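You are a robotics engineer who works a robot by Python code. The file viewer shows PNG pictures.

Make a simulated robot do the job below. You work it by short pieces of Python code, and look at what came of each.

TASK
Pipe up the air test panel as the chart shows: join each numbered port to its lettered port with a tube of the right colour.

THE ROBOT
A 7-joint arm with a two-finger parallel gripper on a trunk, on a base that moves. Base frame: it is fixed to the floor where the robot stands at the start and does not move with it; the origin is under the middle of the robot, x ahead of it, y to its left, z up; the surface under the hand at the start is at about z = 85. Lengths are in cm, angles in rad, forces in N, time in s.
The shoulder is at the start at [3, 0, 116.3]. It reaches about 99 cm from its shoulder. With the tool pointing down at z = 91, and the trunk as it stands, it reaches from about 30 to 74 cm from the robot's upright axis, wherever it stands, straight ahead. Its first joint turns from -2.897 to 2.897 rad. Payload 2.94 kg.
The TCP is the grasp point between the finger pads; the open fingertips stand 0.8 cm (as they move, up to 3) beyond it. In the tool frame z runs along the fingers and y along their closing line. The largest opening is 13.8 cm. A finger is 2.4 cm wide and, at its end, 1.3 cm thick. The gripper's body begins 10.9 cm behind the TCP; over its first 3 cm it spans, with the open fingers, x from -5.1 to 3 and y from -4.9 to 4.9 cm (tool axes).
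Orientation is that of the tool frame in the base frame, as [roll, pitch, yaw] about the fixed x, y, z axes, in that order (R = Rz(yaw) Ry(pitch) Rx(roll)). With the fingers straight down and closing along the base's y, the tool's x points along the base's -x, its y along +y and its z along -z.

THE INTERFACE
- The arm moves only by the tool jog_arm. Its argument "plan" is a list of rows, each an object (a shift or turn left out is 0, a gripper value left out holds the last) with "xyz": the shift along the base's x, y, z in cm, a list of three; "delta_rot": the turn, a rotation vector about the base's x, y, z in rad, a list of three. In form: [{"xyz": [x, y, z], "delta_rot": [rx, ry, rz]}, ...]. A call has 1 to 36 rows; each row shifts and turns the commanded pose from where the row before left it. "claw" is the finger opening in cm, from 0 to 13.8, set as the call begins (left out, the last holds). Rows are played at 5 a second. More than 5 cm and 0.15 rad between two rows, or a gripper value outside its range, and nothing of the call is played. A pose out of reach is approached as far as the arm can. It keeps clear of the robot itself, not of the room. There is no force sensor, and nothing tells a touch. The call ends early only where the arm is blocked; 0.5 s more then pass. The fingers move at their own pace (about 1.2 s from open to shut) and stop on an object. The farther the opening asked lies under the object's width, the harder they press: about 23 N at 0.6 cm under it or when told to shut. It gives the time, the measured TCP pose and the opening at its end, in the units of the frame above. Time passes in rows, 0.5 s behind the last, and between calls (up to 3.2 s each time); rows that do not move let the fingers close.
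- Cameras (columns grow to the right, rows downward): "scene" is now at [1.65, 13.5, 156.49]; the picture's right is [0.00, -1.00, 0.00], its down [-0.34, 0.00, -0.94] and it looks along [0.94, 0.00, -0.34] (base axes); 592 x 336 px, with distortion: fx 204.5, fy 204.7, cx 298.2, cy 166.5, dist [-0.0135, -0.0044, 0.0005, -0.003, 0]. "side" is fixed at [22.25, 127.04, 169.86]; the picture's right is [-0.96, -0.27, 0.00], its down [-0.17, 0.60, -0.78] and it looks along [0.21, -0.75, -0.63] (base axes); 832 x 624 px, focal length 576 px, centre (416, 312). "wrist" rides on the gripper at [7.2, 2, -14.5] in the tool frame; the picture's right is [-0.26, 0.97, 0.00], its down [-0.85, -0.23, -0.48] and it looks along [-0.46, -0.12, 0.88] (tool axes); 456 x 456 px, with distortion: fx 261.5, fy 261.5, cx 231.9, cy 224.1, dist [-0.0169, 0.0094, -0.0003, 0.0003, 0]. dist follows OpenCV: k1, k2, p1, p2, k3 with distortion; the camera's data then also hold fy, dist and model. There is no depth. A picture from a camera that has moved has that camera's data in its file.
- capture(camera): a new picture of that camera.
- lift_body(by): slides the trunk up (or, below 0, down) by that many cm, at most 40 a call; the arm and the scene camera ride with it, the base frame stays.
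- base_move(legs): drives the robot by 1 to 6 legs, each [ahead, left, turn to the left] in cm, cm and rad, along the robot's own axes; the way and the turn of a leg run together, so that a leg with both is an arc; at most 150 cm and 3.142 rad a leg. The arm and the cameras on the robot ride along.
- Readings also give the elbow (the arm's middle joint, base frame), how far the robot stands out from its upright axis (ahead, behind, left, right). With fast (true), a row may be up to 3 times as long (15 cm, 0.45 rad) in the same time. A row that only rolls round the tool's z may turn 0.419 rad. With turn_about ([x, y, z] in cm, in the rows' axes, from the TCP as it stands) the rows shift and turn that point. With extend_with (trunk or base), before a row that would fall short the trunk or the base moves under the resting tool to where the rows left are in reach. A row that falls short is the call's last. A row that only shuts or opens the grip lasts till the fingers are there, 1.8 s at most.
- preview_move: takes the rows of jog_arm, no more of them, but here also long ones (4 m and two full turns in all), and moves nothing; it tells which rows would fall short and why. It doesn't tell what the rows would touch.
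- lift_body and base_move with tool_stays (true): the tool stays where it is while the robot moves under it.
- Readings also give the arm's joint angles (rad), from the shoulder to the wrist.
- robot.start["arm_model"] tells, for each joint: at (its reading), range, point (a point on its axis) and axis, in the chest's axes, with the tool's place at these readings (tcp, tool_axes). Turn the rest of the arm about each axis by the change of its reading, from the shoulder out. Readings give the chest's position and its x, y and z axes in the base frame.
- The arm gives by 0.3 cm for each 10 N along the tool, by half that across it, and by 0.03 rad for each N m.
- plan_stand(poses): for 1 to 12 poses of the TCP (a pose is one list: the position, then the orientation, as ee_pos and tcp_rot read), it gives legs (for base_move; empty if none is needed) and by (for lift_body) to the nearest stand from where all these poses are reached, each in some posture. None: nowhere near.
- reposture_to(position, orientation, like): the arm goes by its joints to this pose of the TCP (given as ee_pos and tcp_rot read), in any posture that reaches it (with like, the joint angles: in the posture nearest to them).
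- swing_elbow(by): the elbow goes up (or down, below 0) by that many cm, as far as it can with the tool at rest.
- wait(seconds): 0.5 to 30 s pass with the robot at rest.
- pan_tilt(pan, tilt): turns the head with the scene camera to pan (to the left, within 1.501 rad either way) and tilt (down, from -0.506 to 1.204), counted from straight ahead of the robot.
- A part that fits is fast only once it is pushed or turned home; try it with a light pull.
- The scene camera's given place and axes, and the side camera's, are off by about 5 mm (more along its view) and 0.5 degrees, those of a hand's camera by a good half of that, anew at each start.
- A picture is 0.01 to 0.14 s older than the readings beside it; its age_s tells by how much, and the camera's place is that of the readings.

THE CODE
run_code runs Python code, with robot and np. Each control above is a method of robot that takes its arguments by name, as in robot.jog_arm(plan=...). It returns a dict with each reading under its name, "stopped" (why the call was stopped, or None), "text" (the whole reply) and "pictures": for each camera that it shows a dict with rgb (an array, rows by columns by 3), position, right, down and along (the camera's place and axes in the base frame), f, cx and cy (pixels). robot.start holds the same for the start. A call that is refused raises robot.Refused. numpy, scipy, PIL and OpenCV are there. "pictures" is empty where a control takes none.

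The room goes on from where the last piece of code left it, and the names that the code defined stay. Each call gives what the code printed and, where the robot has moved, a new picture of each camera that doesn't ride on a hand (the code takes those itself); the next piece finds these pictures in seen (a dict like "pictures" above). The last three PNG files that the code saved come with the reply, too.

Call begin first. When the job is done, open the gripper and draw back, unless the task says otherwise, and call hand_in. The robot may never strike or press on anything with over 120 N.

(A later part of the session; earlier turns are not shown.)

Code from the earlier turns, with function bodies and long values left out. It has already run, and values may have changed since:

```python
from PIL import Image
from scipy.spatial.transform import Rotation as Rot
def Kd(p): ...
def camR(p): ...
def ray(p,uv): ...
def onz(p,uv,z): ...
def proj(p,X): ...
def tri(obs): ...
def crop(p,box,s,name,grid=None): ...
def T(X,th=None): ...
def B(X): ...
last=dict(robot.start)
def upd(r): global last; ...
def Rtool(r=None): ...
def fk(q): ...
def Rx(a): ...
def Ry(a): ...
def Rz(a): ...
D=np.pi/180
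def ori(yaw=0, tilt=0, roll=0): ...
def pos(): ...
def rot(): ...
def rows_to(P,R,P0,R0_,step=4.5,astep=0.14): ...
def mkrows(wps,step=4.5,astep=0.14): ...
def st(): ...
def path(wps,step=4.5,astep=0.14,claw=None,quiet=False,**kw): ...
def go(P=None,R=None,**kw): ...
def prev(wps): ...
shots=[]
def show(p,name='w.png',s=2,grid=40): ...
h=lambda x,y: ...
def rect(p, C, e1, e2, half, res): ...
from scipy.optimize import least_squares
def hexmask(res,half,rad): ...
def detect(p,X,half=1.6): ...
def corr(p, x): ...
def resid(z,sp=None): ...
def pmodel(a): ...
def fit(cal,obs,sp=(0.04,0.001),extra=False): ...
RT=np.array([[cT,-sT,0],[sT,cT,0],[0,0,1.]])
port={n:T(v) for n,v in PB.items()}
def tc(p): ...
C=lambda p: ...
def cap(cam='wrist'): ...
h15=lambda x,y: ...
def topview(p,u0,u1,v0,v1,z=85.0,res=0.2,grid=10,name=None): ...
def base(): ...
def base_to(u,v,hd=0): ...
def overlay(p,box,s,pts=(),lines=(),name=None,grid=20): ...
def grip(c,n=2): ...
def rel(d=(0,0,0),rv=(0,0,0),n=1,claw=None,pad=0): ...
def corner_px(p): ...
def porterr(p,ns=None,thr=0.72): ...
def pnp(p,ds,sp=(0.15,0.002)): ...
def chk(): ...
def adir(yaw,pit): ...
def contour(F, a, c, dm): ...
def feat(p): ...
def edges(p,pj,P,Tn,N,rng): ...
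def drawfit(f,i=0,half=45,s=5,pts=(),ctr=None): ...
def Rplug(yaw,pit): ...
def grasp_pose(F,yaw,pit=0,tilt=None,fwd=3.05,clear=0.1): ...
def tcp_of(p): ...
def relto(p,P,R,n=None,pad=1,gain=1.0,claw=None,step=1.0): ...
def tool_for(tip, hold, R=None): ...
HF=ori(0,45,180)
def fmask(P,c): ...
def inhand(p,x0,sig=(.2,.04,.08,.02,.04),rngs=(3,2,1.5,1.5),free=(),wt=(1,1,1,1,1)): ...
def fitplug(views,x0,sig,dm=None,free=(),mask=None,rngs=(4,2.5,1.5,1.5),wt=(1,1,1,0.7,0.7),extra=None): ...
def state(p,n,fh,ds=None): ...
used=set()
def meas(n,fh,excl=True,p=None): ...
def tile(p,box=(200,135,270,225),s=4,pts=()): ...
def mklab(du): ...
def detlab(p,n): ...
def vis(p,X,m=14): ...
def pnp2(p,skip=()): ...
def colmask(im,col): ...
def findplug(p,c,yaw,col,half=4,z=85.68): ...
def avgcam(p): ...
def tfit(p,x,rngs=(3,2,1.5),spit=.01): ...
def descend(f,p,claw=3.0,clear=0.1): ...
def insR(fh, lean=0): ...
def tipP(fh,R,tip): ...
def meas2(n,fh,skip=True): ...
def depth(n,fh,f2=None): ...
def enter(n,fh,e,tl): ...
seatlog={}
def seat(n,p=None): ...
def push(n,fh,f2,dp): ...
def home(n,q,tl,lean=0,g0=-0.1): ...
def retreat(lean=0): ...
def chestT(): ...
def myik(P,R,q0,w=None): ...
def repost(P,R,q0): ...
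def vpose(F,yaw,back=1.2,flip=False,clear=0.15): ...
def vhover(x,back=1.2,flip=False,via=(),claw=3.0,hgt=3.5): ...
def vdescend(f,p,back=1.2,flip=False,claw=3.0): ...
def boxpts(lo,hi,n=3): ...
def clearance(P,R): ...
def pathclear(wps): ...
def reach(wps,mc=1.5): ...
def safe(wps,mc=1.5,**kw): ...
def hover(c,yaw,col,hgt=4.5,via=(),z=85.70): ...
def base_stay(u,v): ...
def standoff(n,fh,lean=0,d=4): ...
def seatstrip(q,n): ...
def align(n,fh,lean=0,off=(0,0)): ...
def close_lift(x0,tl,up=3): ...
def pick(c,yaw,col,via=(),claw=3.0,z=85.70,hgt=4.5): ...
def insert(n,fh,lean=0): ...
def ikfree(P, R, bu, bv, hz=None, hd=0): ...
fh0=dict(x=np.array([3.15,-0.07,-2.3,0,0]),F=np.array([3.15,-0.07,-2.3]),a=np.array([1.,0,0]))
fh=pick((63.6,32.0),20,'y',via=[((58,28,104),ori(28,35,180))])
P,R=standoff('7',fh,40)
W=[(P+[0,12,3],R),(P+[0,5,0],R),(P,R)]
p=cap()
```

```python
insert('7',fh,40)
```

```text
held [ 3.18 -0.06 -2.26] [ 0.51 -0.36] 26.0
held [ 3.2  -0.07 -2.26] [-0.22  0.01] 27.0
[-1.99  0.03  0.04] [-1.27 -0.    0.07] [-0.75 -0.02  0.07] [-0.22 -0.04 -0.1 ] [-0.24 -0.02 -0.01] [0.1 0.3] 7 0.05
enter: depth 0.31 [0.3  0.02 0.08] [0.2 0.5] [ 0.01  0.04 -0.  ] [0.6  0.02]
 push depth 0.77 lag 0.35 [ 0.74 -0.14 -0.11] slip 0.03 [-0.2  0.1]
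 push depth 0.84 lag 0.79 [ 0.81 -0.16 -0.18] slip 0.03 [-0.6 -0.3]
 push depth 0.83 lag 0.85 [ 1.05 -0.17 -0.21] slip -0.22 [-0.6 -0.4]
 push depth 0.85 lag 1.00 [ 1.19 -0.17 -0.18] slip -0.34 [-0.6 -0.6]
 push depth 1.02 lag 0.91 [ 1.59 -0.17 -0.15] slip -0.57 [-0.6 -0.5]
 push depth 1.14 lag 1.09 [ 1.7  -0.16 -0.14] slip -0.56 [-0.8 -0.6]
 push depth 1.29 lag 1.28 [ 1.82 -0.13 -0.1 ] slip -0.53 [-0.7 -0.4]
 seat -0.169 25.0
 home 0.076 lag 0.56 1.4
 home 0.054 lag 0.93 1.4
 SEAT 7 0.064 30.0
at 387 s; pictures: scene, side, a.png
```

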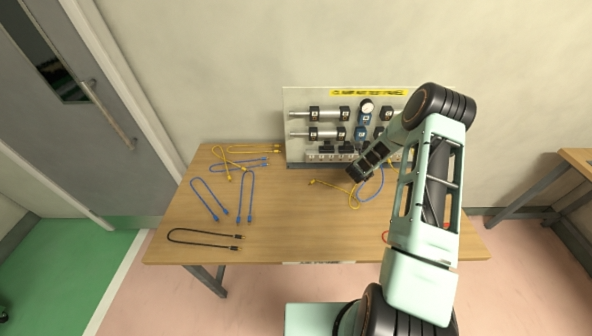

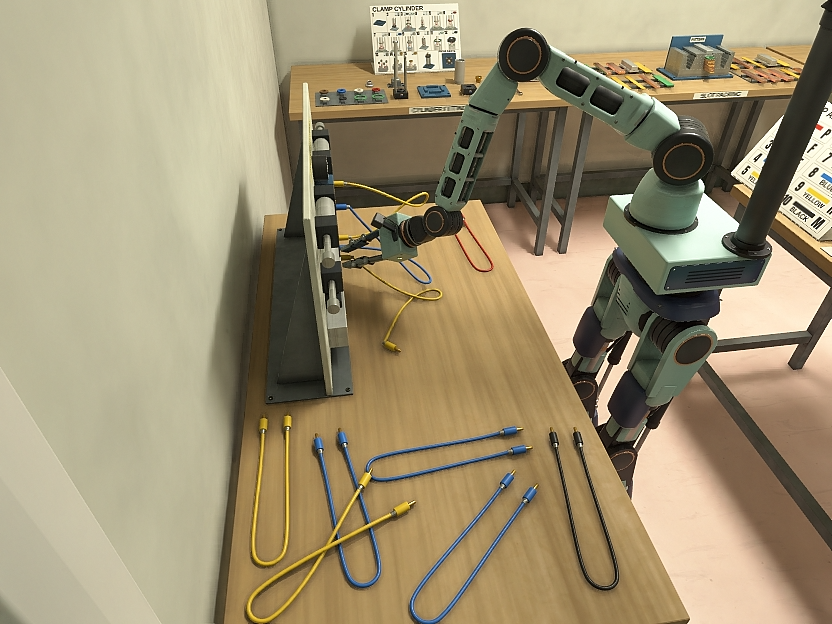

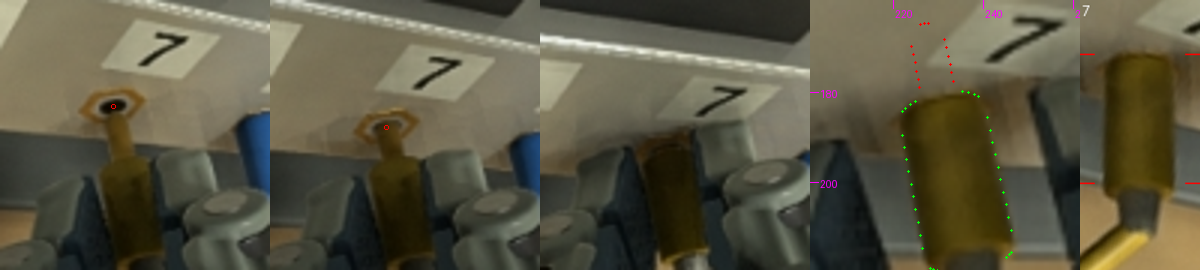

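```python
def push(n,fh,f2,dp):
    cmd=0;tl=[]
    _,e,a,f2,q=depth(n,fh,f2);e0=e[0];lat0=e[1:]*0.5
    for dd in [0.45,0.45,0.4,0.3,0.3,0.3,0.3,0.3]:
        c=np.clip(-(e[1:]-lat0)*0.8,-0.12,0.12)
        r=rel((dd,*c),n=1,pad=2);cmd+=dd
        dp,e,a,f2,q=depth(n,fh,f2);lag=cmd-(e[0]-e0);sl=f2['x'][0]-fh['x'][0]
        print(' push depth %.2f lag %.2f'%(dp,lag),e,'slip %.2f'%sl)
        if r['stopped'] or dp>1.3 or lag>1.2 or tcp_of(q)[0][0]>69.6 or sl<-0.4: break
    tl.append(tile(q,(190,140,280,230),3))
    rel((-max(lag-0.2,0),0,0),pad=1);grip(2.8)
    g_,f,q=seat(n);print(' seat %.3f'%g_,f['inl']);tl.append(drawfit(f,half=45,s=3))
    return g_,q,tl
def home(n,q,tl,lean=0,g0=-0.1):
    R=Rx(-lean*D)@HF;P=port[n]+[g0,0,0]-R@HF.T@np.array([3.45,-0.07,-1.95])
    relto(q,P,R);g_,f,q=seat(n);Pt,_=tcp_of(q)
    if np.linalg.norm((Pt-P)[1:])>0.12 or abs(Pt-P)[0]>0.15: relto(q,P,R);g_,f,q=seat(n);Pt,_=tcp_of(q)
    grip(0);w=last['grip_width'];cmd=0
    for dd in (0.8,0.45,0.3,0.3,0.3,0.3):
        rel((dd,0,0),n=2,pad=2);cmd+=dd;g1,f,q=seat(n);lag=cmd-(tcp_of(q)[0][0]-Pt[0]);print(' home %.3f lag %.2f'%(g1,lag),w)
        if lag>0.85 and g1>-0.1 or lag>1.3: break
    rel((-max(lag-0.1,0),0,0),pad=1);grip(2.8)
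    g2,f,q=seat(n);print(' SEAT',n,'%.3f'%g2,f['inl']);tl.append(drawfit(f,half=30,s=4.5));seatlog[n]=g2;used.add(n)
    Image.fromarray(np.hstack(tl)).save('a.png');return g2
retreat(40)
safe([((57,4,106),ori(0,35,180)),((56,10,112),ori(50,20,180))],claw=9);upd(robot.wait(seconds=0.5))
p=avgcam(cap());topview(p,35,72,-20,30,z=85.68,res=0.07,grid=5,name='b.png')
print(findplug(p,np.array([64.,15.]),130*D,'y',half=6))
```

```text
err 0.29 0.005 t 392.6 pos [ 56.13   9.74 112.03] z [ 0.22  0.26 -0.94] x [0.6  0.72 0.34] grip 8.92 q [ 0.06  0.35 -0.07  1.87  0.45  0.79  1.83] elbow [ 20.4    7.44 155.67]
[62.85 16.28 85.68  2.36  0.  ]
at 393 s; pictures: scene, side, b.png
```

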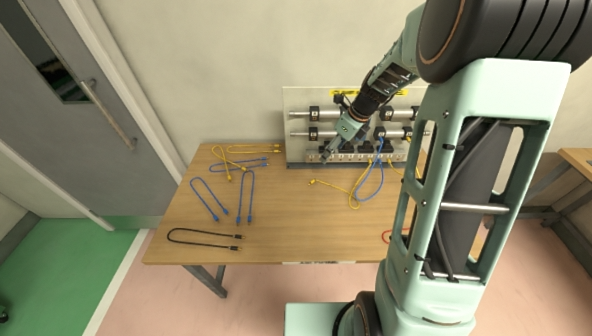

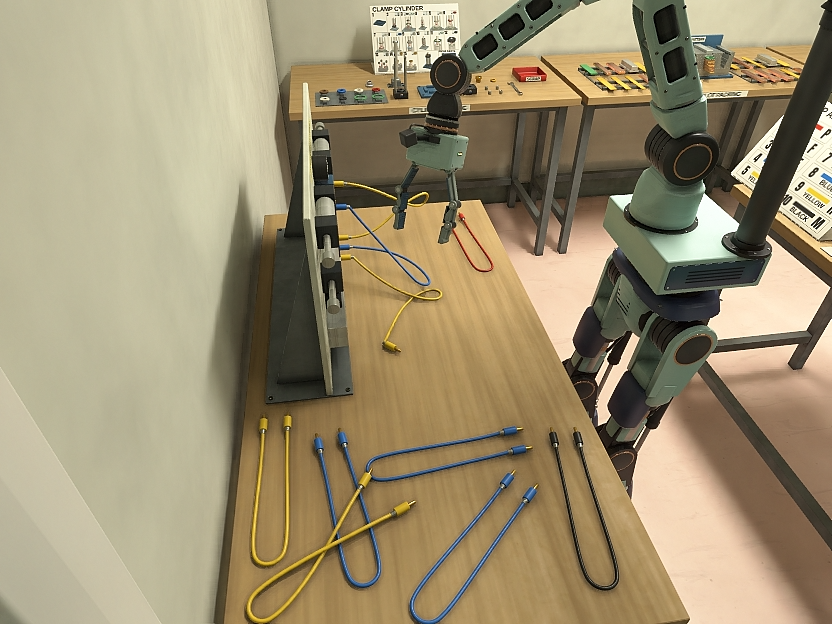

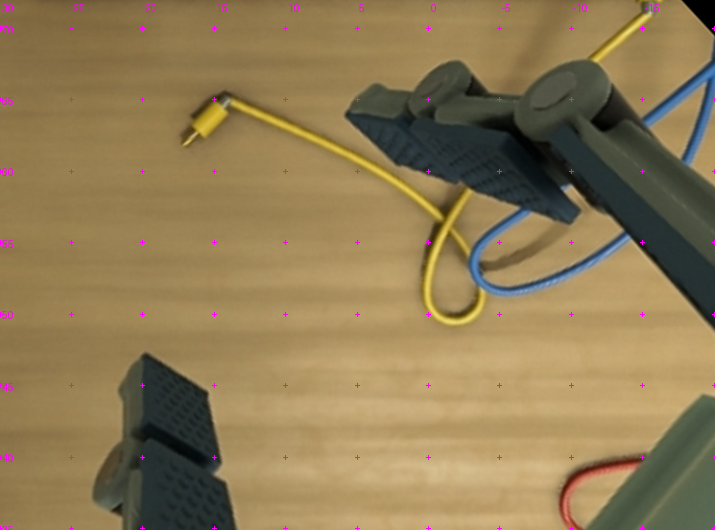

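```python
def reorient(x,to,yaw2,back=1.2,flip=False,claw=2.6,via=(),via2=(),lift=2.0):
    f,p=vhover(x,back,flip,via=via);tl=vdescend(f,p,back,flip,claw)
    grip(0,3);w=last['grip_width'];rel((0,0,lift),n=2,pad=1);tl.append(np.array(overlay(cap(),(180,150,280,250),4)))
    Image.fromarray(np.hstack(tl)).save('reo.png');print('grip',w,last['grip_width']);assert 1.2<last['grip_width']<1.6
    y=yaw2*D;F=np.array([to[0]+1.2*np.cos(y),to[1]+1.2*np.sin(y),85.7]);P,R=vpose(F,y,back,flip)
    safe(list(via2)+[(P+[0,0,lift],R)],step=2,astep=0.1,quiet=True)
    p=avgcam(cap());relto(p,P+[0,0,0.05],R,step=0.8);grip(3.2);rel((0,0,4),n=3)
x=findplug(p,np.array([64.,15.]),130*D,'y',half=6)
reorient(x,(59,13),55,via=[((60,14,102),ori(110,5,180))])
fh=pick((59,13),55,'y')
```

```text
clearance 1.3470747868229722
Traceback (most recent call last):
  File "code73", line 10, in <module>
    reorient(x,(59,13),55,via=[((60,14,102),ori(110,5,180))])
    ~~~~~~~~^^^^^^^^^^^^^^^^^^^^^^^^^^^^^^^^^^^^^^^^^^^^^^^^^
  File "code73", line 3, in reorient
    f,p=vhover(x,back,flip,via=via);tl=vdescend(f,p,back,flip,claw)
        ~~~~~~^^^^^^^^^^^^^^^^^^^^^
  File "code56", line 7, in vhover
    assert reach(wps+[(P,R)])
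           ~~~~~^^^^^^^^^^^^^
AssertionError
at 393 s; pictures: none, as the robot has not moved
```

```python
reach.__defaults__=(1.0,);safe.__defaults__=(1.0,)
reorient(x,(59,13),55,via=[((60,14,102),ori(110,5,180))],via2=[((60,15,90.2),ori(125,0,180))])
fh=pick((59,13),55,'y')
```

```text
err 0.34 0.007 t 395.9 pos [63.55 15.73 91.71] z [-0. -0. -1.] x [-0.71  0.7   0.  ] grip 5.51 q [-0.09  0.97  0.07  1.36 -0.08  0.82  0.95] elbow [ 36.52  11.65 140.81]
[62.86 16.24 85.68] 136.00546197335404 28.0
[ 0.16 -0.11 -0.12]
grip 1.39 1.39
err 0.17 0.003 t 409.8 pos [57.96 11.53 92.72] z [ 0.4   0.58 -0.71] x [0.41 0.58 0.71] grip 5.41 q [0.9  1.06 0.75 1.96 0.71 0.22 0.97] elbow [ 26.99 -15.71 138.35]
Traceback (most recent call last):
  File "code74", line 4, in <module>
    fh=pick((59,13),55,'y')
  File "code66", line 30, in pick
    f,p=hover(c,yaw,col,via=via,z=z,hgt=hgt);x0,tl=descend(f,p,claw=claw,clear=0.03);return close_lift(x0,tl)
        ~~~~~^^^^^^^^^^^^^^^^^^^^^^^^^^^^^^^
  File "code59", line 9, in hover
    if x is None: show(p);raise Exception('no plug')
                          ^^^^^^^^^^^^^^^^^^^^^^^^^^
Exception: no plug
at 410 s; pictures: scene, side, reo.png, w.png
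```

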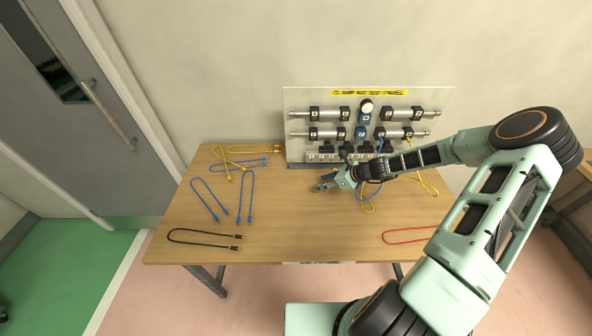

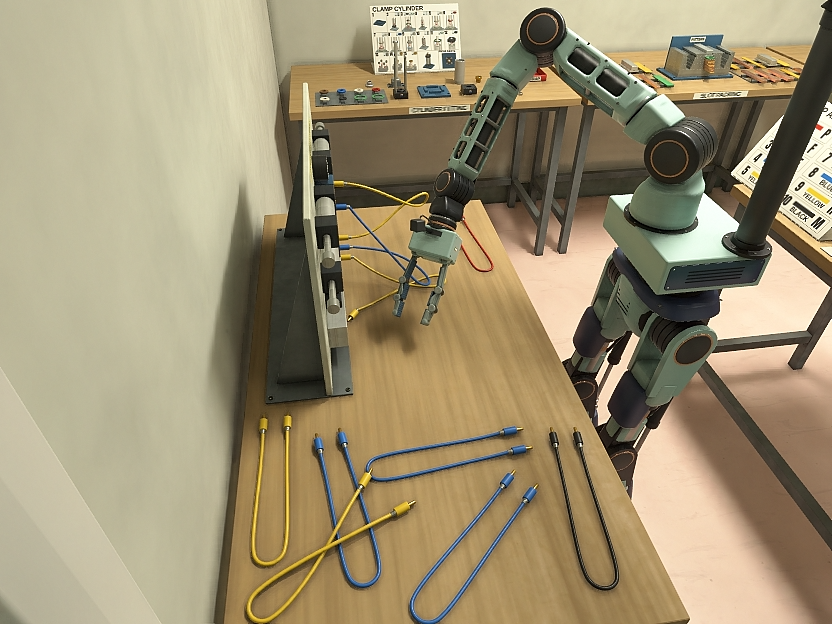

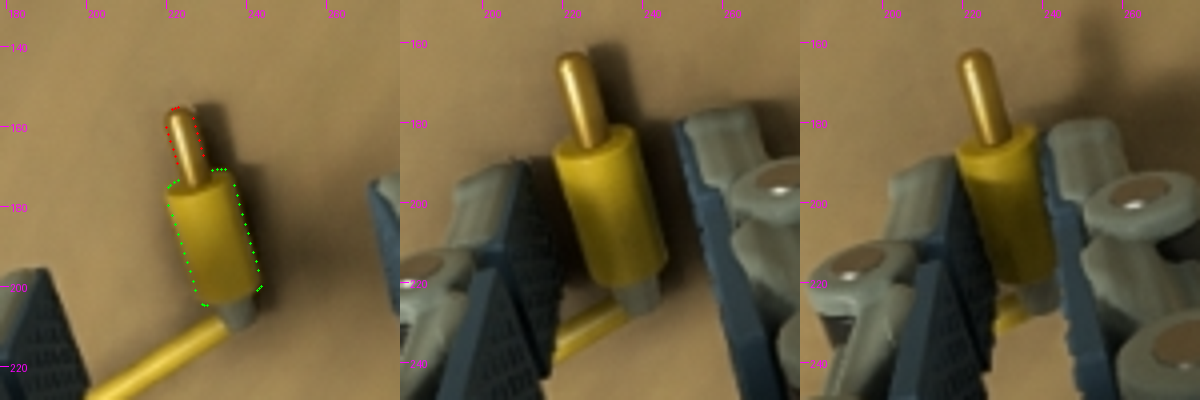

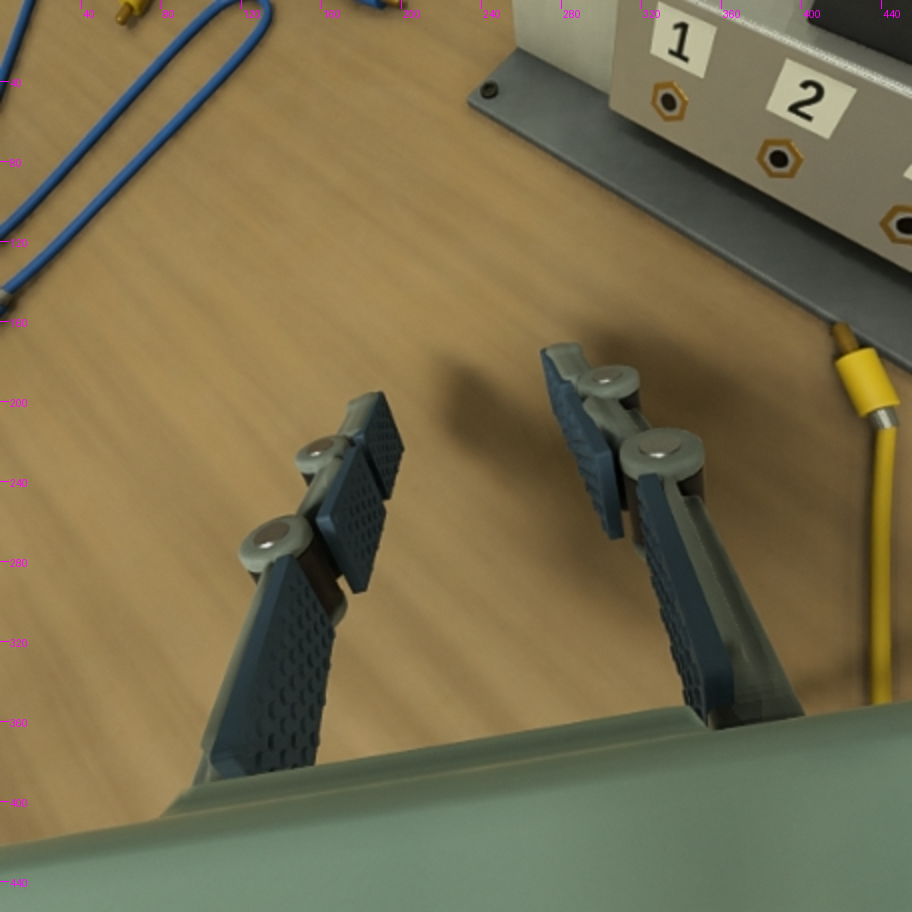

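```python
safe([((61,6,98),ori(35,40,180))],claw=9);upd(robot.wait(seconds=0.5))
p=cap();q,nm,rms=pnp2(p);print(nm)
x=findplug(q,np.array([70.,5.]),60*D,'y',half=5);f=tfit(q,x);print(f['F'],f['x'][3]/D,f['inl'])
topview(q,48,76,-16,16,z=85.5,res=0.045,grid=2,name='b.png')
for hd in (60,45,35,25):
    P,R=grasp_pose(f['F'],hd*D,fwd=3.15);print(hd,clearance(P,R))
```

```text
err 0.32 0.002 t 411.4 pos [61.1   6.16 97.74] z [ 0.53  0.37 -0.77] x [0.63 0.44 0.64] grip 8.96 q [0.88 0.86 0.74 2.01 0.91 0.08 1.18] elbow [ 24.76 -12.43 144.7 ]
['L1', '1', 'L2', '2', 'L3', '3', 'L4', '4', 'L5', '5']
Traceback (most recent call last):
  File "code75", line 4, in <module>
    x=findplug(q,np.array([70.,5.]),60*D,'y',half=5);f=tfit(q,x);print(f['F'],f['x'][3]/D,f['inl'])
                                                       ~~~~^^^^^
  File "code51", line 50, in tfit
    def tfit(p,x,rngs=(3,2,1.5),spit=.01): return fitplug([(p,'T')],x,[.5,.5,.005,.2,spit],wt=(1,1,1,0,0),rngs=rngs)
                                                  ~~~~~~~^^^^^^^^^^^^^^^^^^^^^^^^^^^^^^^^^^^^^^^^^^^^^^^^^^^^^^^^^^^
  File "code41", line 3, in fitplug
    dm=dict(dm or DIM);x0=np.array(x0,float)[:5];x=np.concatenate([x0,[dm[k] for k in free]])
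                          ~~~~~~~~~~~~~~~~~~^^^^
IndexError: too many indices for array: array is 0-dimensional, but 1 were indexed
at 412 s; pictures: scene, side
```

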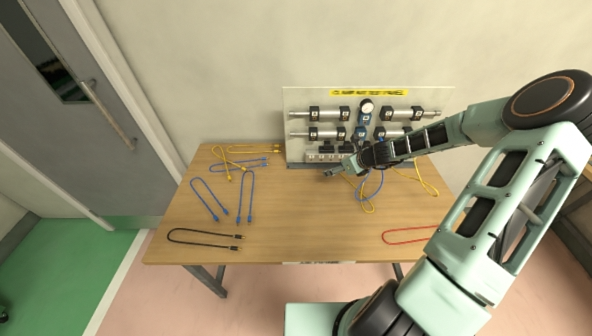

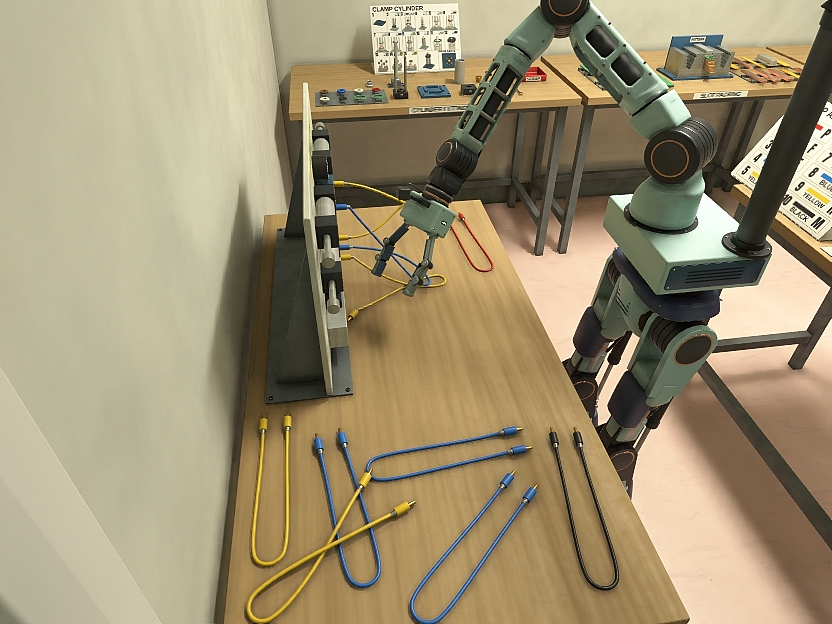

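```python
q0,nm,rms=pnp2(shots[-2]);print(nm)
x=findplug(q0,np.array([70.,5.]),60*D,'y',half=5);f=tfit(q0,x);print(f['F'],f['x'][3]/D,f['inl'])
Image.fromarray(np.hstack([np.array(topview(k,48,76,-16,16,z=85.5,res=0.05,grid=2)) for k in (q0,q)])).save('b.png')
for hd in (60,45,35,25):
    P,R=grasp_pose(f['F'],hd*D,fwd=3.15);print(hd,clearance(P,R))
```

```text
['L1', '1', 'L2', '2']
[71.59  4.46 85.68] 56.15143800732705 28.0
60 -0.15658175878697023
45 1.617247306022648
35 2.7766240256571137
25 3.8762370404959654
at 412 s; pictures: b.png
```

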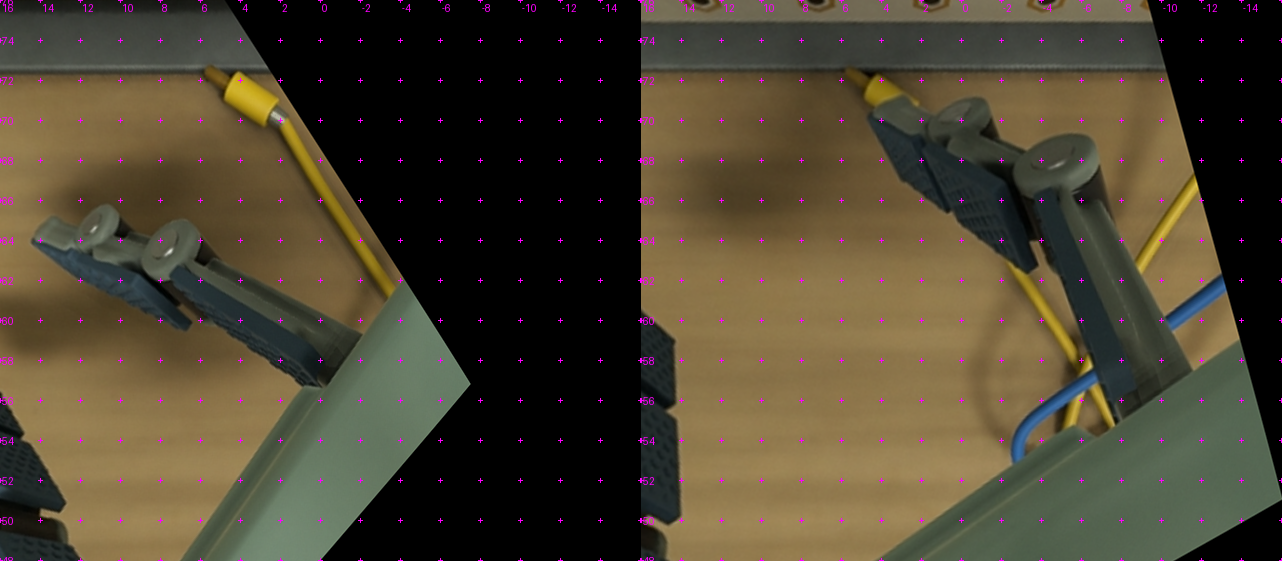

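```python
hd=46*D;ctr=f['F']-1.85*f['a']+0.2*np.array([-np.sin(hd),np.cos(hd),0]);Fv=ctr+1.85*adir(hd,0)
P,R=grasp_pose(Fv,hd,fwd=3.1,clear=0.1);print(P,clearance(P,R))
safe([(P-5*R[:,2]+[0,0,1],R),(P-3.5*R[:,2],R)],step=2,claw=2.6)
tl=[]
for bk in (2.0,0.8,0):
    q,nm,rms=pnp2(cap());relto(q,P-bk*R[:,2],R)
    q,nm,rms=pnp2(cap());print(len(nm),tcp_of(q)[0]-(P-bk*R[:,2]));tl.append(np.array(overlay(q,(180,130,300,250),3.5)))
f=tfit(q,f['x']);print(f['F'],f['x'][3]/D,f['inl'])
Image.fromarray(np.hstack(tl)).save('b.png')
```

```text
[69.55  2.16 88.05] 1.3538228502356873
err 0.31 0.008 t 414.0 pos [67.57  0.25 90.64] z [ 0.49  0.52 -0.7 ] x [0.49 0.51 0.71] grip 2.61 q [0.78 1.15 0.53 1.54 0.72 0.46 1.1 ] elbow [ 30.16 -14.43 135.6 ]
10 [0.06 0.02 0.04]
9 [0.1  0.11 0.02]
9 [ 0.03  0.1  -0.06]
[71.59  4.46 85.68] 56.123375115141464 27.0
at 417 s; pictures: scene, side, b.png
```

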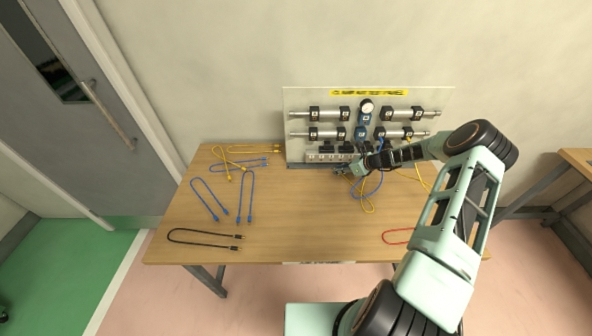

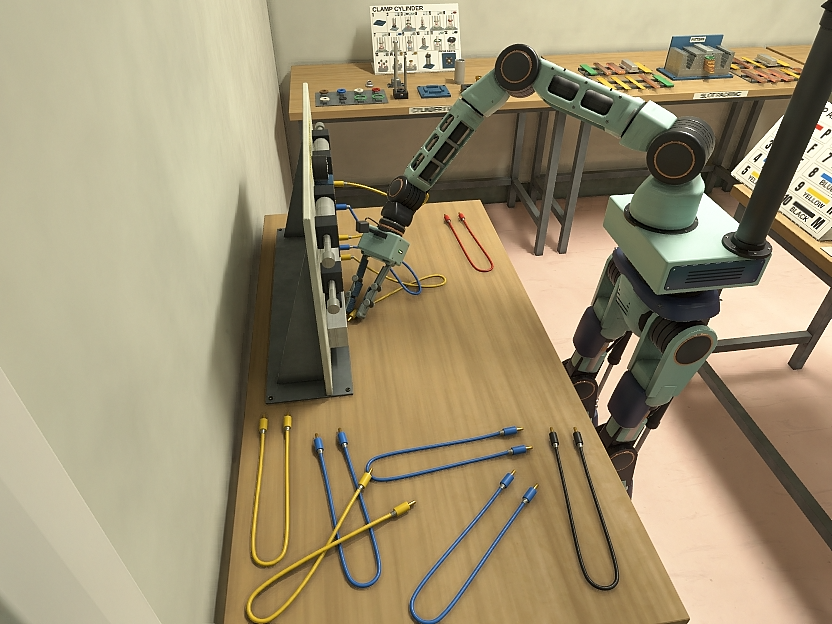

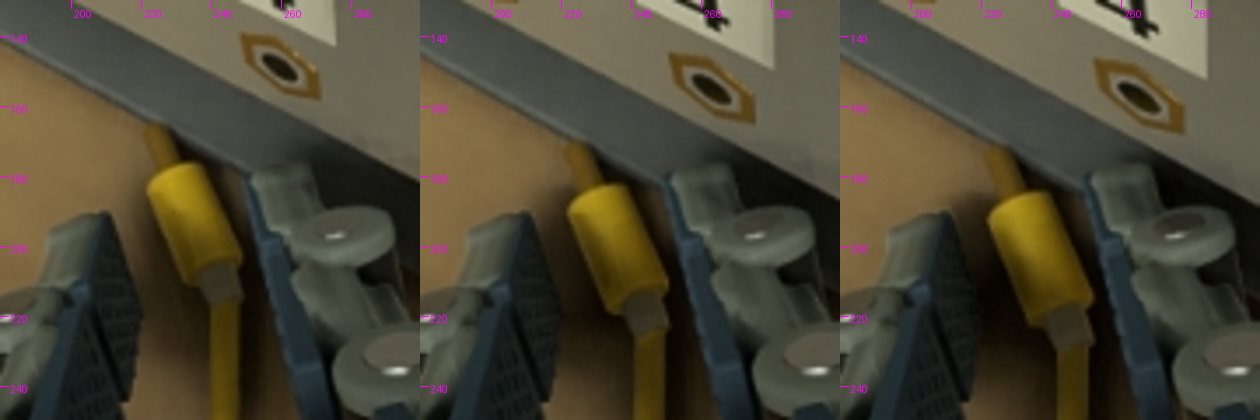

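```python
Pt,Rt=tcp_of(q);xx=HF@Rt.T@(f['F']-Pt);x0=np.array([xx[0],-0.07,xx[2],0,0]);print(x0)
grip(0,3);rel((-0.8,0.5,0.4),n=2);rel((-2.5,1.5,0.8),n=2)
fh=close_lift(x0,[],up=2)
safe([((62,6,98),ori(40,45,180))],step=2);upd(robot.wait(seconds=0.5))
sd=cap('side');overlay(sd,(320,160,480,340),4,name='b.png')
```

```text
[ 2.98 -0.07 -2.3   0.    0.  ]
grip 1.39 1.39 held [ 3.1   0.02 -2.3 ] [1.81 0.94] 27.0
err 0.25 0.004 t 422.8 pos [62.18  5.84 97.93] z [ 0.54  0.46 -0.71] x [0.54 0.46 0.71] grip 1.39 q [0.96 0.94 0.78 1.95 0.85 0.16 1.08] elbow [ 24.34 -15.09 142.4 ]
at 423 s; pictures: scene, side, pick.png, b.png
```

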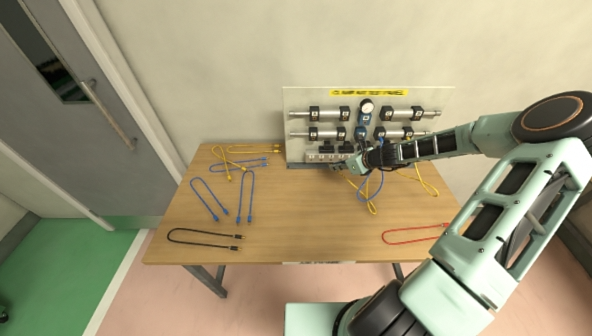

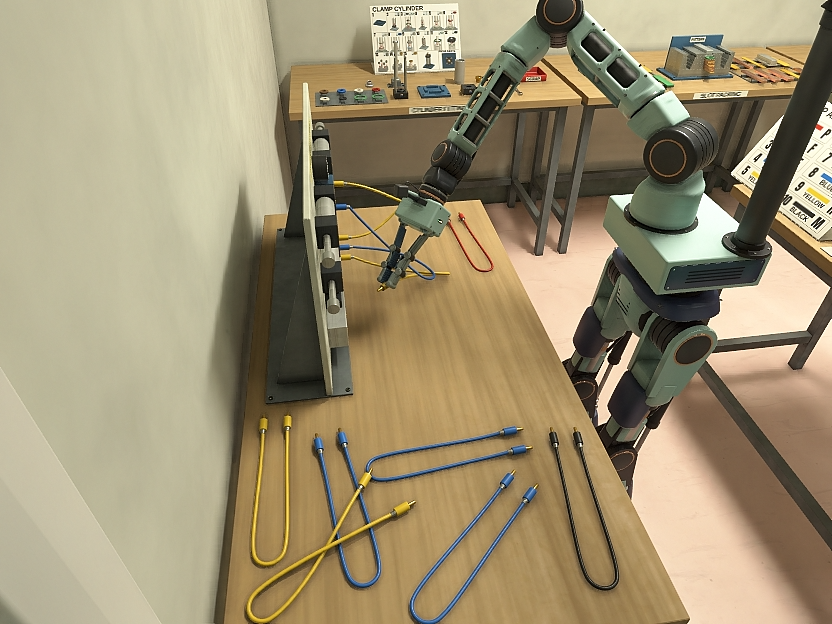

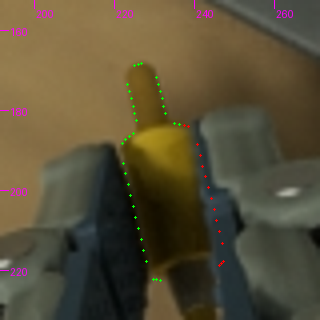

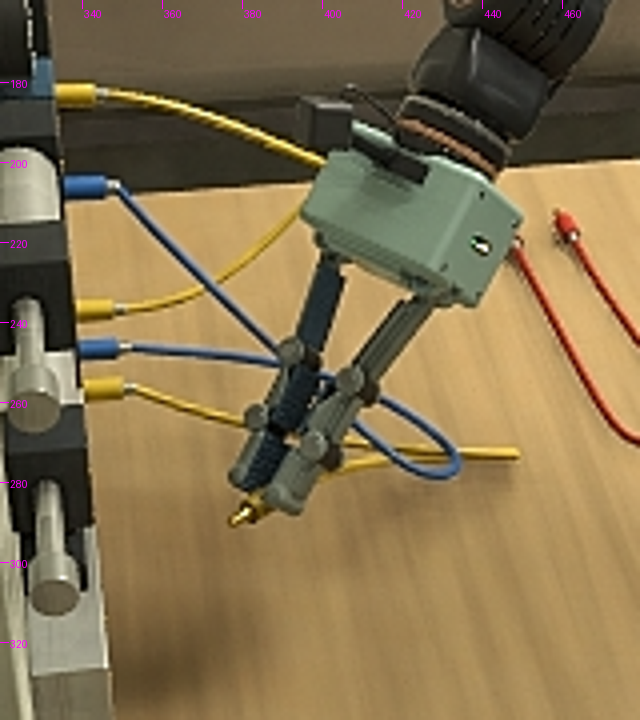

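```python
P,R=standoff('D',fh)
W=[((58,4,108),ori(30,45,180)),((58,-8,117),ori(10,45,180)),((60,-20,117),R),(P,R)]
assert reach(W+[(P+[5.5,0,0],R)]);path(W,step=2)
p=cap();f2=inhand(p,fh['x']);print(f2['x'],f2['inl']);show(p,s=1.5)
sd=cap('side');overlay(sd,(300,110,480,320),3.5,name='b.png')
```

```text
err 0.26 0.010 t 428.6 pos [ 64.03 -25.84 116.38] z [ 0.7  -0.03 -0.72] x [ 0.72 -0.02  0.7 ] grip 1.39 q [0.95 0.56 0.35 1.63 0.67 0.43 1.94] elbow [ 18.74  -8.75 151.85]
[ 3.11  0.02 -2.29  0.03  0.05] 24.0
at 429 s; pictures: scene, side, w.png, b.png
```

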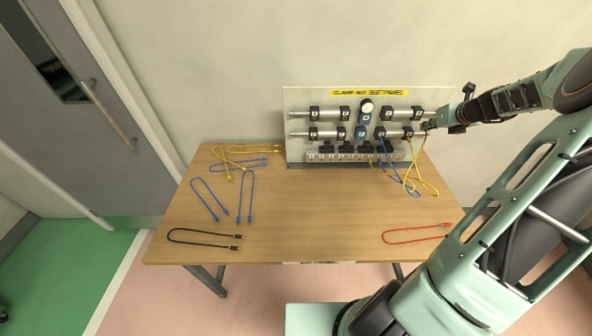

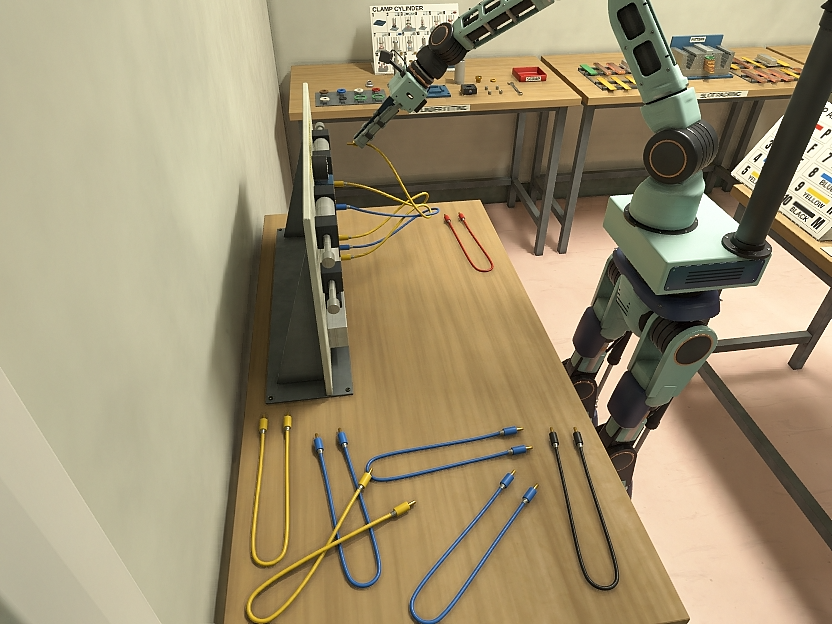

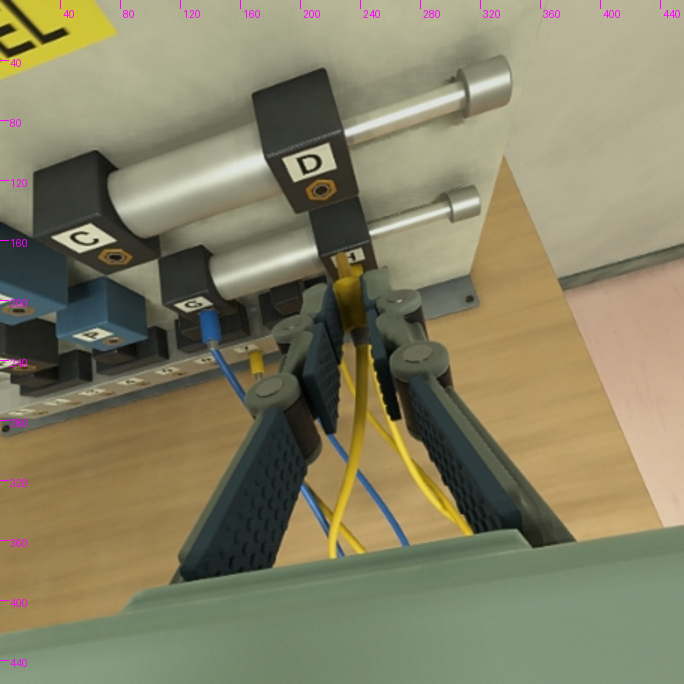

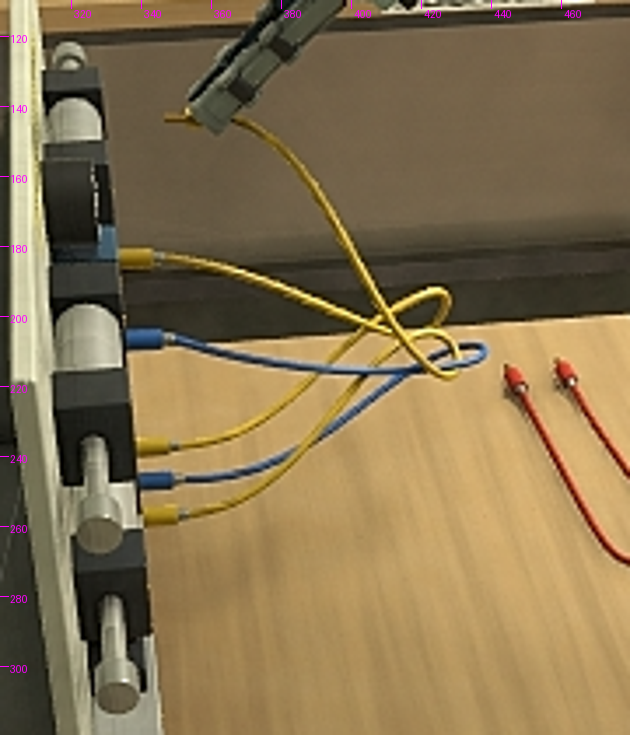

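```python
insert('D',fh)
retreat()
```

```text
held [ 3.13  0.03 -2.3 ] [2.43 0.28] 23.0
held [ 3.12  0.02 -2.3 ] [2.2  0.51] 26.0
[-1.87  0.25  0.01] [-1.36 -0.01  0.15] [-0.57 -0.05 -0.  ] [-0.34 -0.01 -0.05] [-0.  -0.2] 3 0.02
enter: depth 0.32 [ 0.34  0.04 -0.08] [ 0.  -0.3] [-0.02 -0.   -0.01] [-0.19  0.16]
 push depth 0.68 lag 0.09 [ 0.69  0.05 -0.08] slip -0.01
 push depth 0.92 lag 0.30 [ 0.94  0.05 -0.06] slip -0.02
 push depth 1.07 lag 0.55 [ 1.08  0.04 -0.07] slip -0.01
 push depth 1.57 lag 0.43 [ 1.5   0.03 -0.04] slip 0.07
 seat 0.072 18.0
 home 0.073 lag 0.76 1.4
 home 0.057 lag 0.93 1.4
 SEAT D 0.054 27.0
at 445 s; pictures: scene, side, a.png
```

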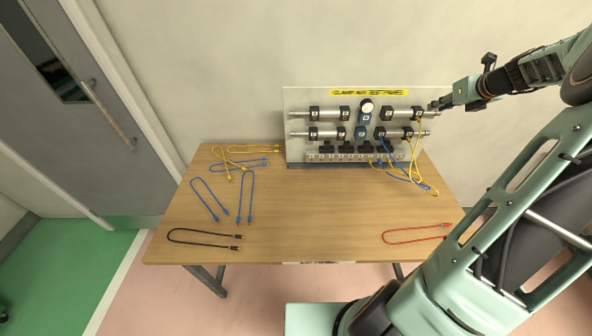

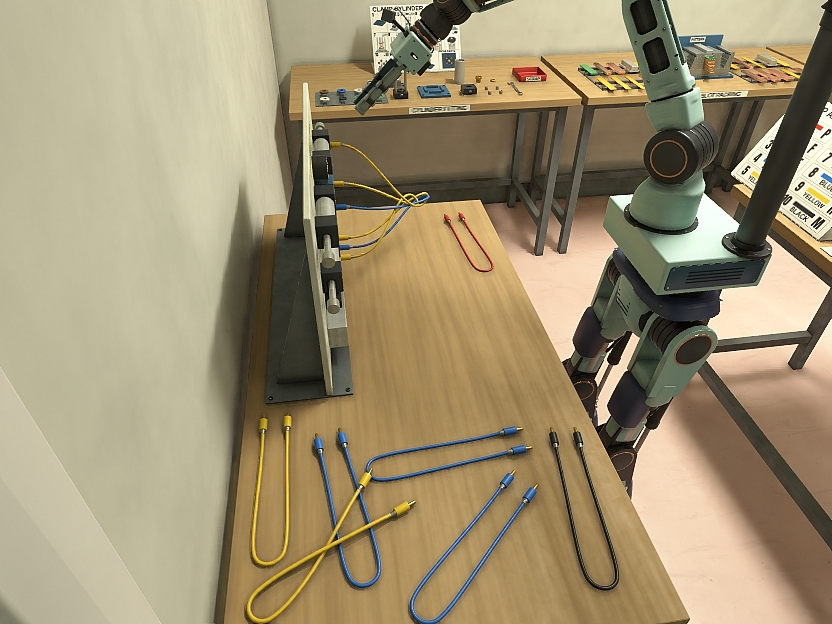

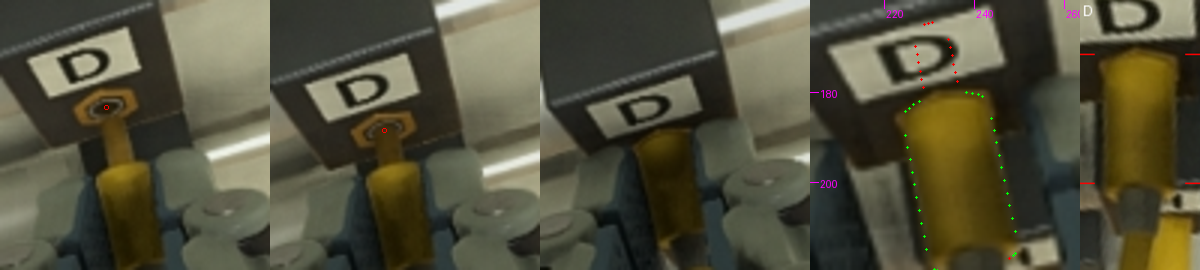

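```python
safe([((50,-10,128),ori(20,25,180))],quiet=True)
base_to(3,35)
repost((48,38,118),ori(120,10,180),[0,0.3,0,1.8,0.1,1.0,1.0])
safe([((50,44,108),ori(170,15,180))],claw=13.8);upd(robot.wait(seconds=0.5))
p=avgcam(cap());topview(p,28,95,25,80,z=85.68,res=0.08,grid=5,name='b.png')
print(ikfree(*grasp_pose((43.2,41.4,85.7),183*D),*base()[:2]))
```

```text
err 0.53 0.008 t 446.7 pos [ 49.67 -10.26 127.67] z [ 0.39  0.14 -0.91] x [0.85 0.31 0.42] grip 2.77 q [0.84 0.08 0.28 1.77 0.36 1.05 2.08] elbow [  9.65   4.42 158.83]
base [ 3.   34.17  0.  ] None
ik [0.   0.23 0.   1.8  0.16 1.2  0.98] 0.00
None
t 451.8 pos [ 47.93  38.05 117.99] z [-0.08  0.15 -0.99] x [-0.49  0.85  0.17] grip 2.77 q [0.04 0.23 0.05 1.81 0.15 1.19 0.99] elbow [ 17.09  33.74 157.42]
err 0.28 0.008 t 453.6 pos [ 50.26  44.08 108.07] z [-0.26  0.04 -0.96] x [-0.95  0.17  0.26] grip 13.8 q [-0.06  0.56  0.15  1.64  0.01  1.2   0.37] elbow [ 27.89  35.77 151.66]
(array([-0.14,  1.23,  0.  ,  1.22,  0.06,  1.48,  0.06]), array([-3.08, -1.48, -3.09]), 0.0)
at 454 s; pictures: scene, side, b.png
```

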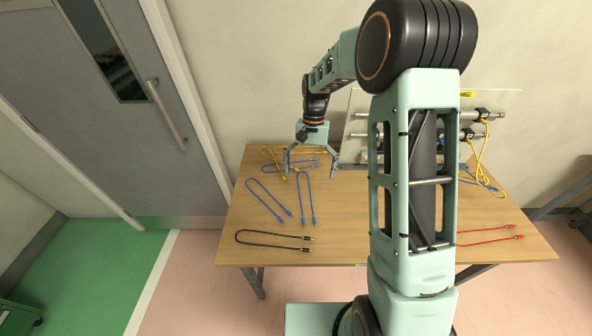

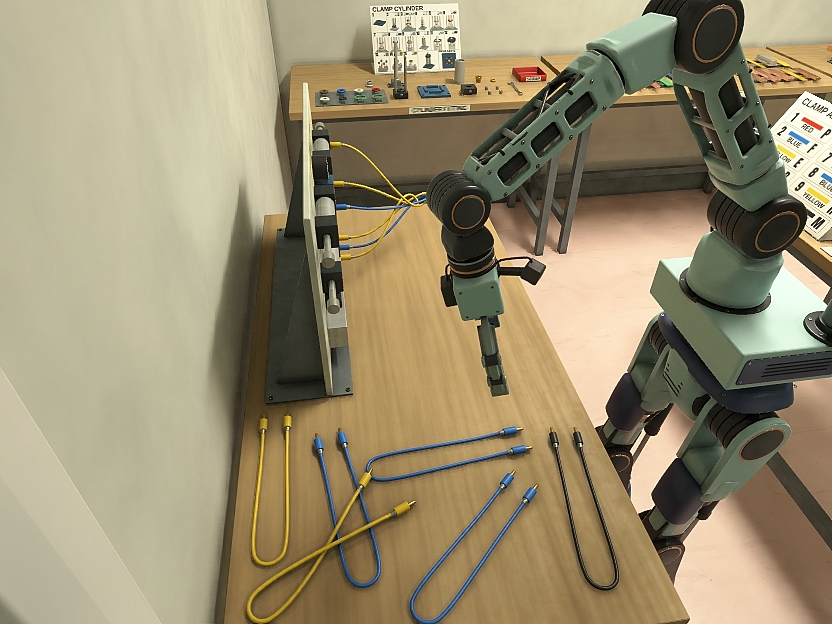

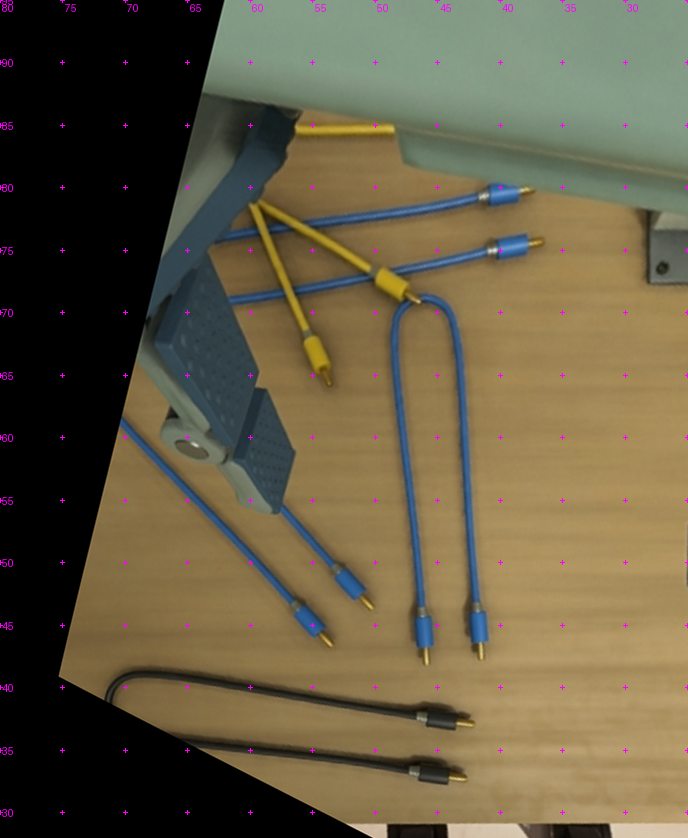

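```python
def glide(wps,vmax=2.6,amax=0.11,check=True):
    # eased motion through waypoints, as one profile
    if check: assert reach(wps)
    P0,R0_=pos(),rot();segs=[]
    for P,R in wps:
        P=np.array(P,float);rv=Rot.from_matrix(R@R0_.T).as_rotvec();L=max(np.linalg.norm(P-P0)/vmax,np.linalg.norm(rv)/amax)
        segs.append((P0,P,R0_,rv,L));P0,R0_=P,R
    Ls=np.array([s_[4] for s_ in segs]);tot=Ls.sum();ramp=7
    n=int(np.ceil(tot))+ramp-1;v=np.convolve(np.ones(int(np.ceil(tot))),np.ones(ramp)/ramp);sv=np.r_[0,np.cumsum(v)];sv*=tot/sv[-1]
    def at(s_):
        i=min(np.searchsorted(np.cumsum(Ls),s_-1e-9),len(segs)-1);a,b,Ra,rv,L=segs[i];t=(s_-Ls[:i].sum())/L
        return a+t*(b-a),Rot.from_rotvec(rv*t).as_matrix()@Ra
    ps=[at(s_) for s_ in sv]
    rows=[{'xyz':B(b[0]-a[0]).tolist(),'delta_rot':(RT@Rot.from_matrix(b[1]@a[1].T).as_rotvec()).tolist()} for a,b in zip(ps[:-1],ps[1:])]
    for i in range(0,len(rows),36):
        r=upd(robot.jog_arm(plan=rows[i:i+36]))
        if r['stopped']: print('STOPPED',r['stopped']);break
    print('n',len(rows),'err %.2f'%np.linalg.norm(pos()-P0),end=' ');st()
fh=pick((44.8,41.7),184,'b',via=[((47,42,100),ori(182,35,180))])
safe([((42,40,93),ori(180,45,180))],step=1.5,quiet=True)
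glide([((42,38,112),ori(140,45,180)),((48,34,138),ori(90,45,180))])
```

```text
err 0.29 0.008 t 455.7 pos [46.42 41.94 92.69] z [-0.71 -0.05 -0.7 ] x [-0.7  -0.05  0.71] grip 5.52 q [-0.06  1.15  0.15  1.25 -0.06  1.54  0.14] elbow [ 40.08  36.73 134.77]
plug [43.6  41.52 85.7 ] 184.41695148192224 29.0 seg [43.49 41.52] 184.8227848629223
 h 2.0 in hand [ 3.1  -0.12 -4.25] yaw 1.3 28.0 z 89.94
 h 0.45 in hand [ 3.26 -0.03 -2.76] yaw -0.1 32.0 z 88.48
 h 0 in hand [ 3.09 -0.02 -2.25] yaw -0.7 29.0 z 87.94
grip 1.41 1.41 held [ 3.13 -0.07 -2.27] [-0.84 -0.24] 21.0
n 24 err 0.34 t 467.1 pos [ 48.01  34.34 138.01] z [ 0.    0.71 -0.7 ] x [0.   0.7  0.71] grip 1.41 q [ 0.37  0.21 -0.06  1.46  0.74  1.79  1.18] elbow [ 16.28  29.68 157.59]
at 467 s; pictures: scene, side, pick.png
```

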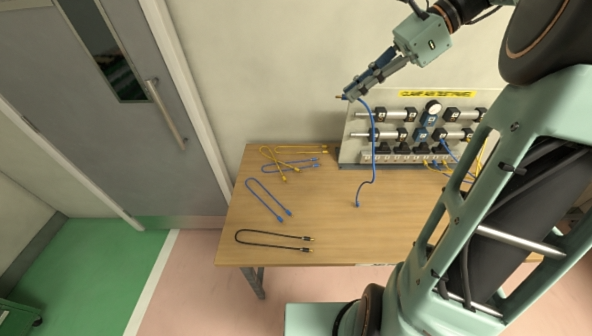

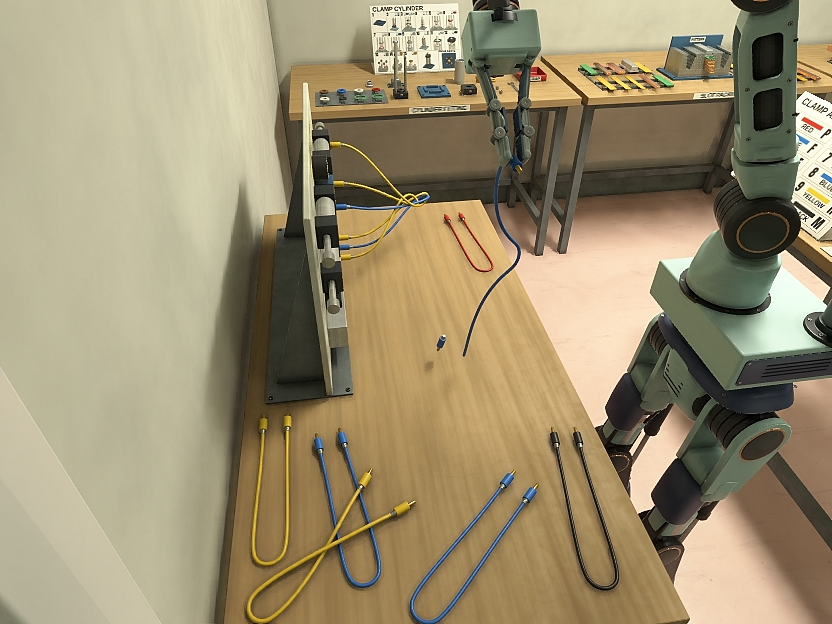

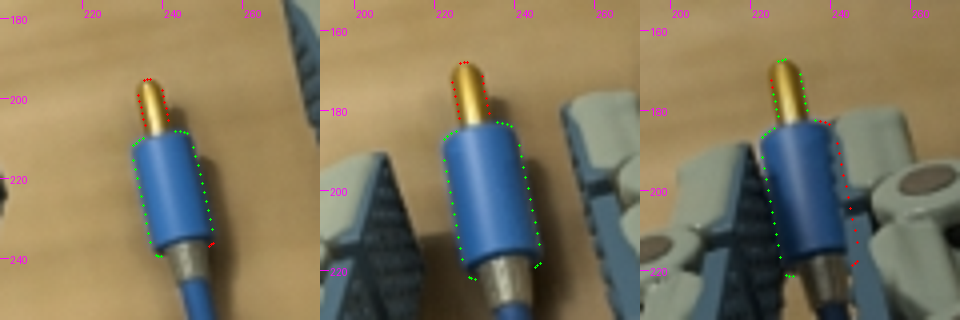

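```python
def land(u,v,hd=40,z0=138):
    glide([((u,v,z0),ori(hd,45,180))]);upd(robot.wait(seconds=1))
    safe([((u+1,v,131),ori(hd,45,180))],step=0.4,quiet=True)
land(58,15)
safe([((60,7,122),ori(25,45,180))],step=1.5,quiet=True)
base_stay(2,20)
P,R=standoff('6',fh,10)
W=[((61,-2,103),ori(8,45,180)),(P+[-1,2,1],R),(P,R)]
assert reach(W+[(P+[5.5,0,0],R)]);path(W,step=2)
p=cap();show(p,s=1.5)
```

```text
n 15 err 0.18 t 473.9 pos [ 57.93  15.04 138.16] z [ 0.54  0.46 -0.71] x [0.54 0.46 0.71] grip 1.41 q [ 0.5   0.3  -0.26  1.35  0.86  1.44  1.6 ] elbow [ 17.52  26.46 156.22]
base [ 1.63 20.   -0.01] None
t 484.6 pos [ 60.05   6.85 122.07] z [ 0.64  0.3  -0.71] x [0.64 0.3  0.71] grip 1.41 q [ 0.34  0.25 -0.19  1.9   1.04  0.79  1.5 ] elbow [ 15.98  15.08 157.26]
err 0.26 0.002 t 488.8 pos [63.86 -7.08 93.54] z [ 0.71 -0.11 -0.69] x [0.7  0.13 0.7 ] grip 1.41 q [ 0.34  0.9  -0.24  1.87  2.38  0.56  0.33] elbow [ 33.2    9.05 143.2 ]
at 489 s; pictures: scene, side, w.png
```

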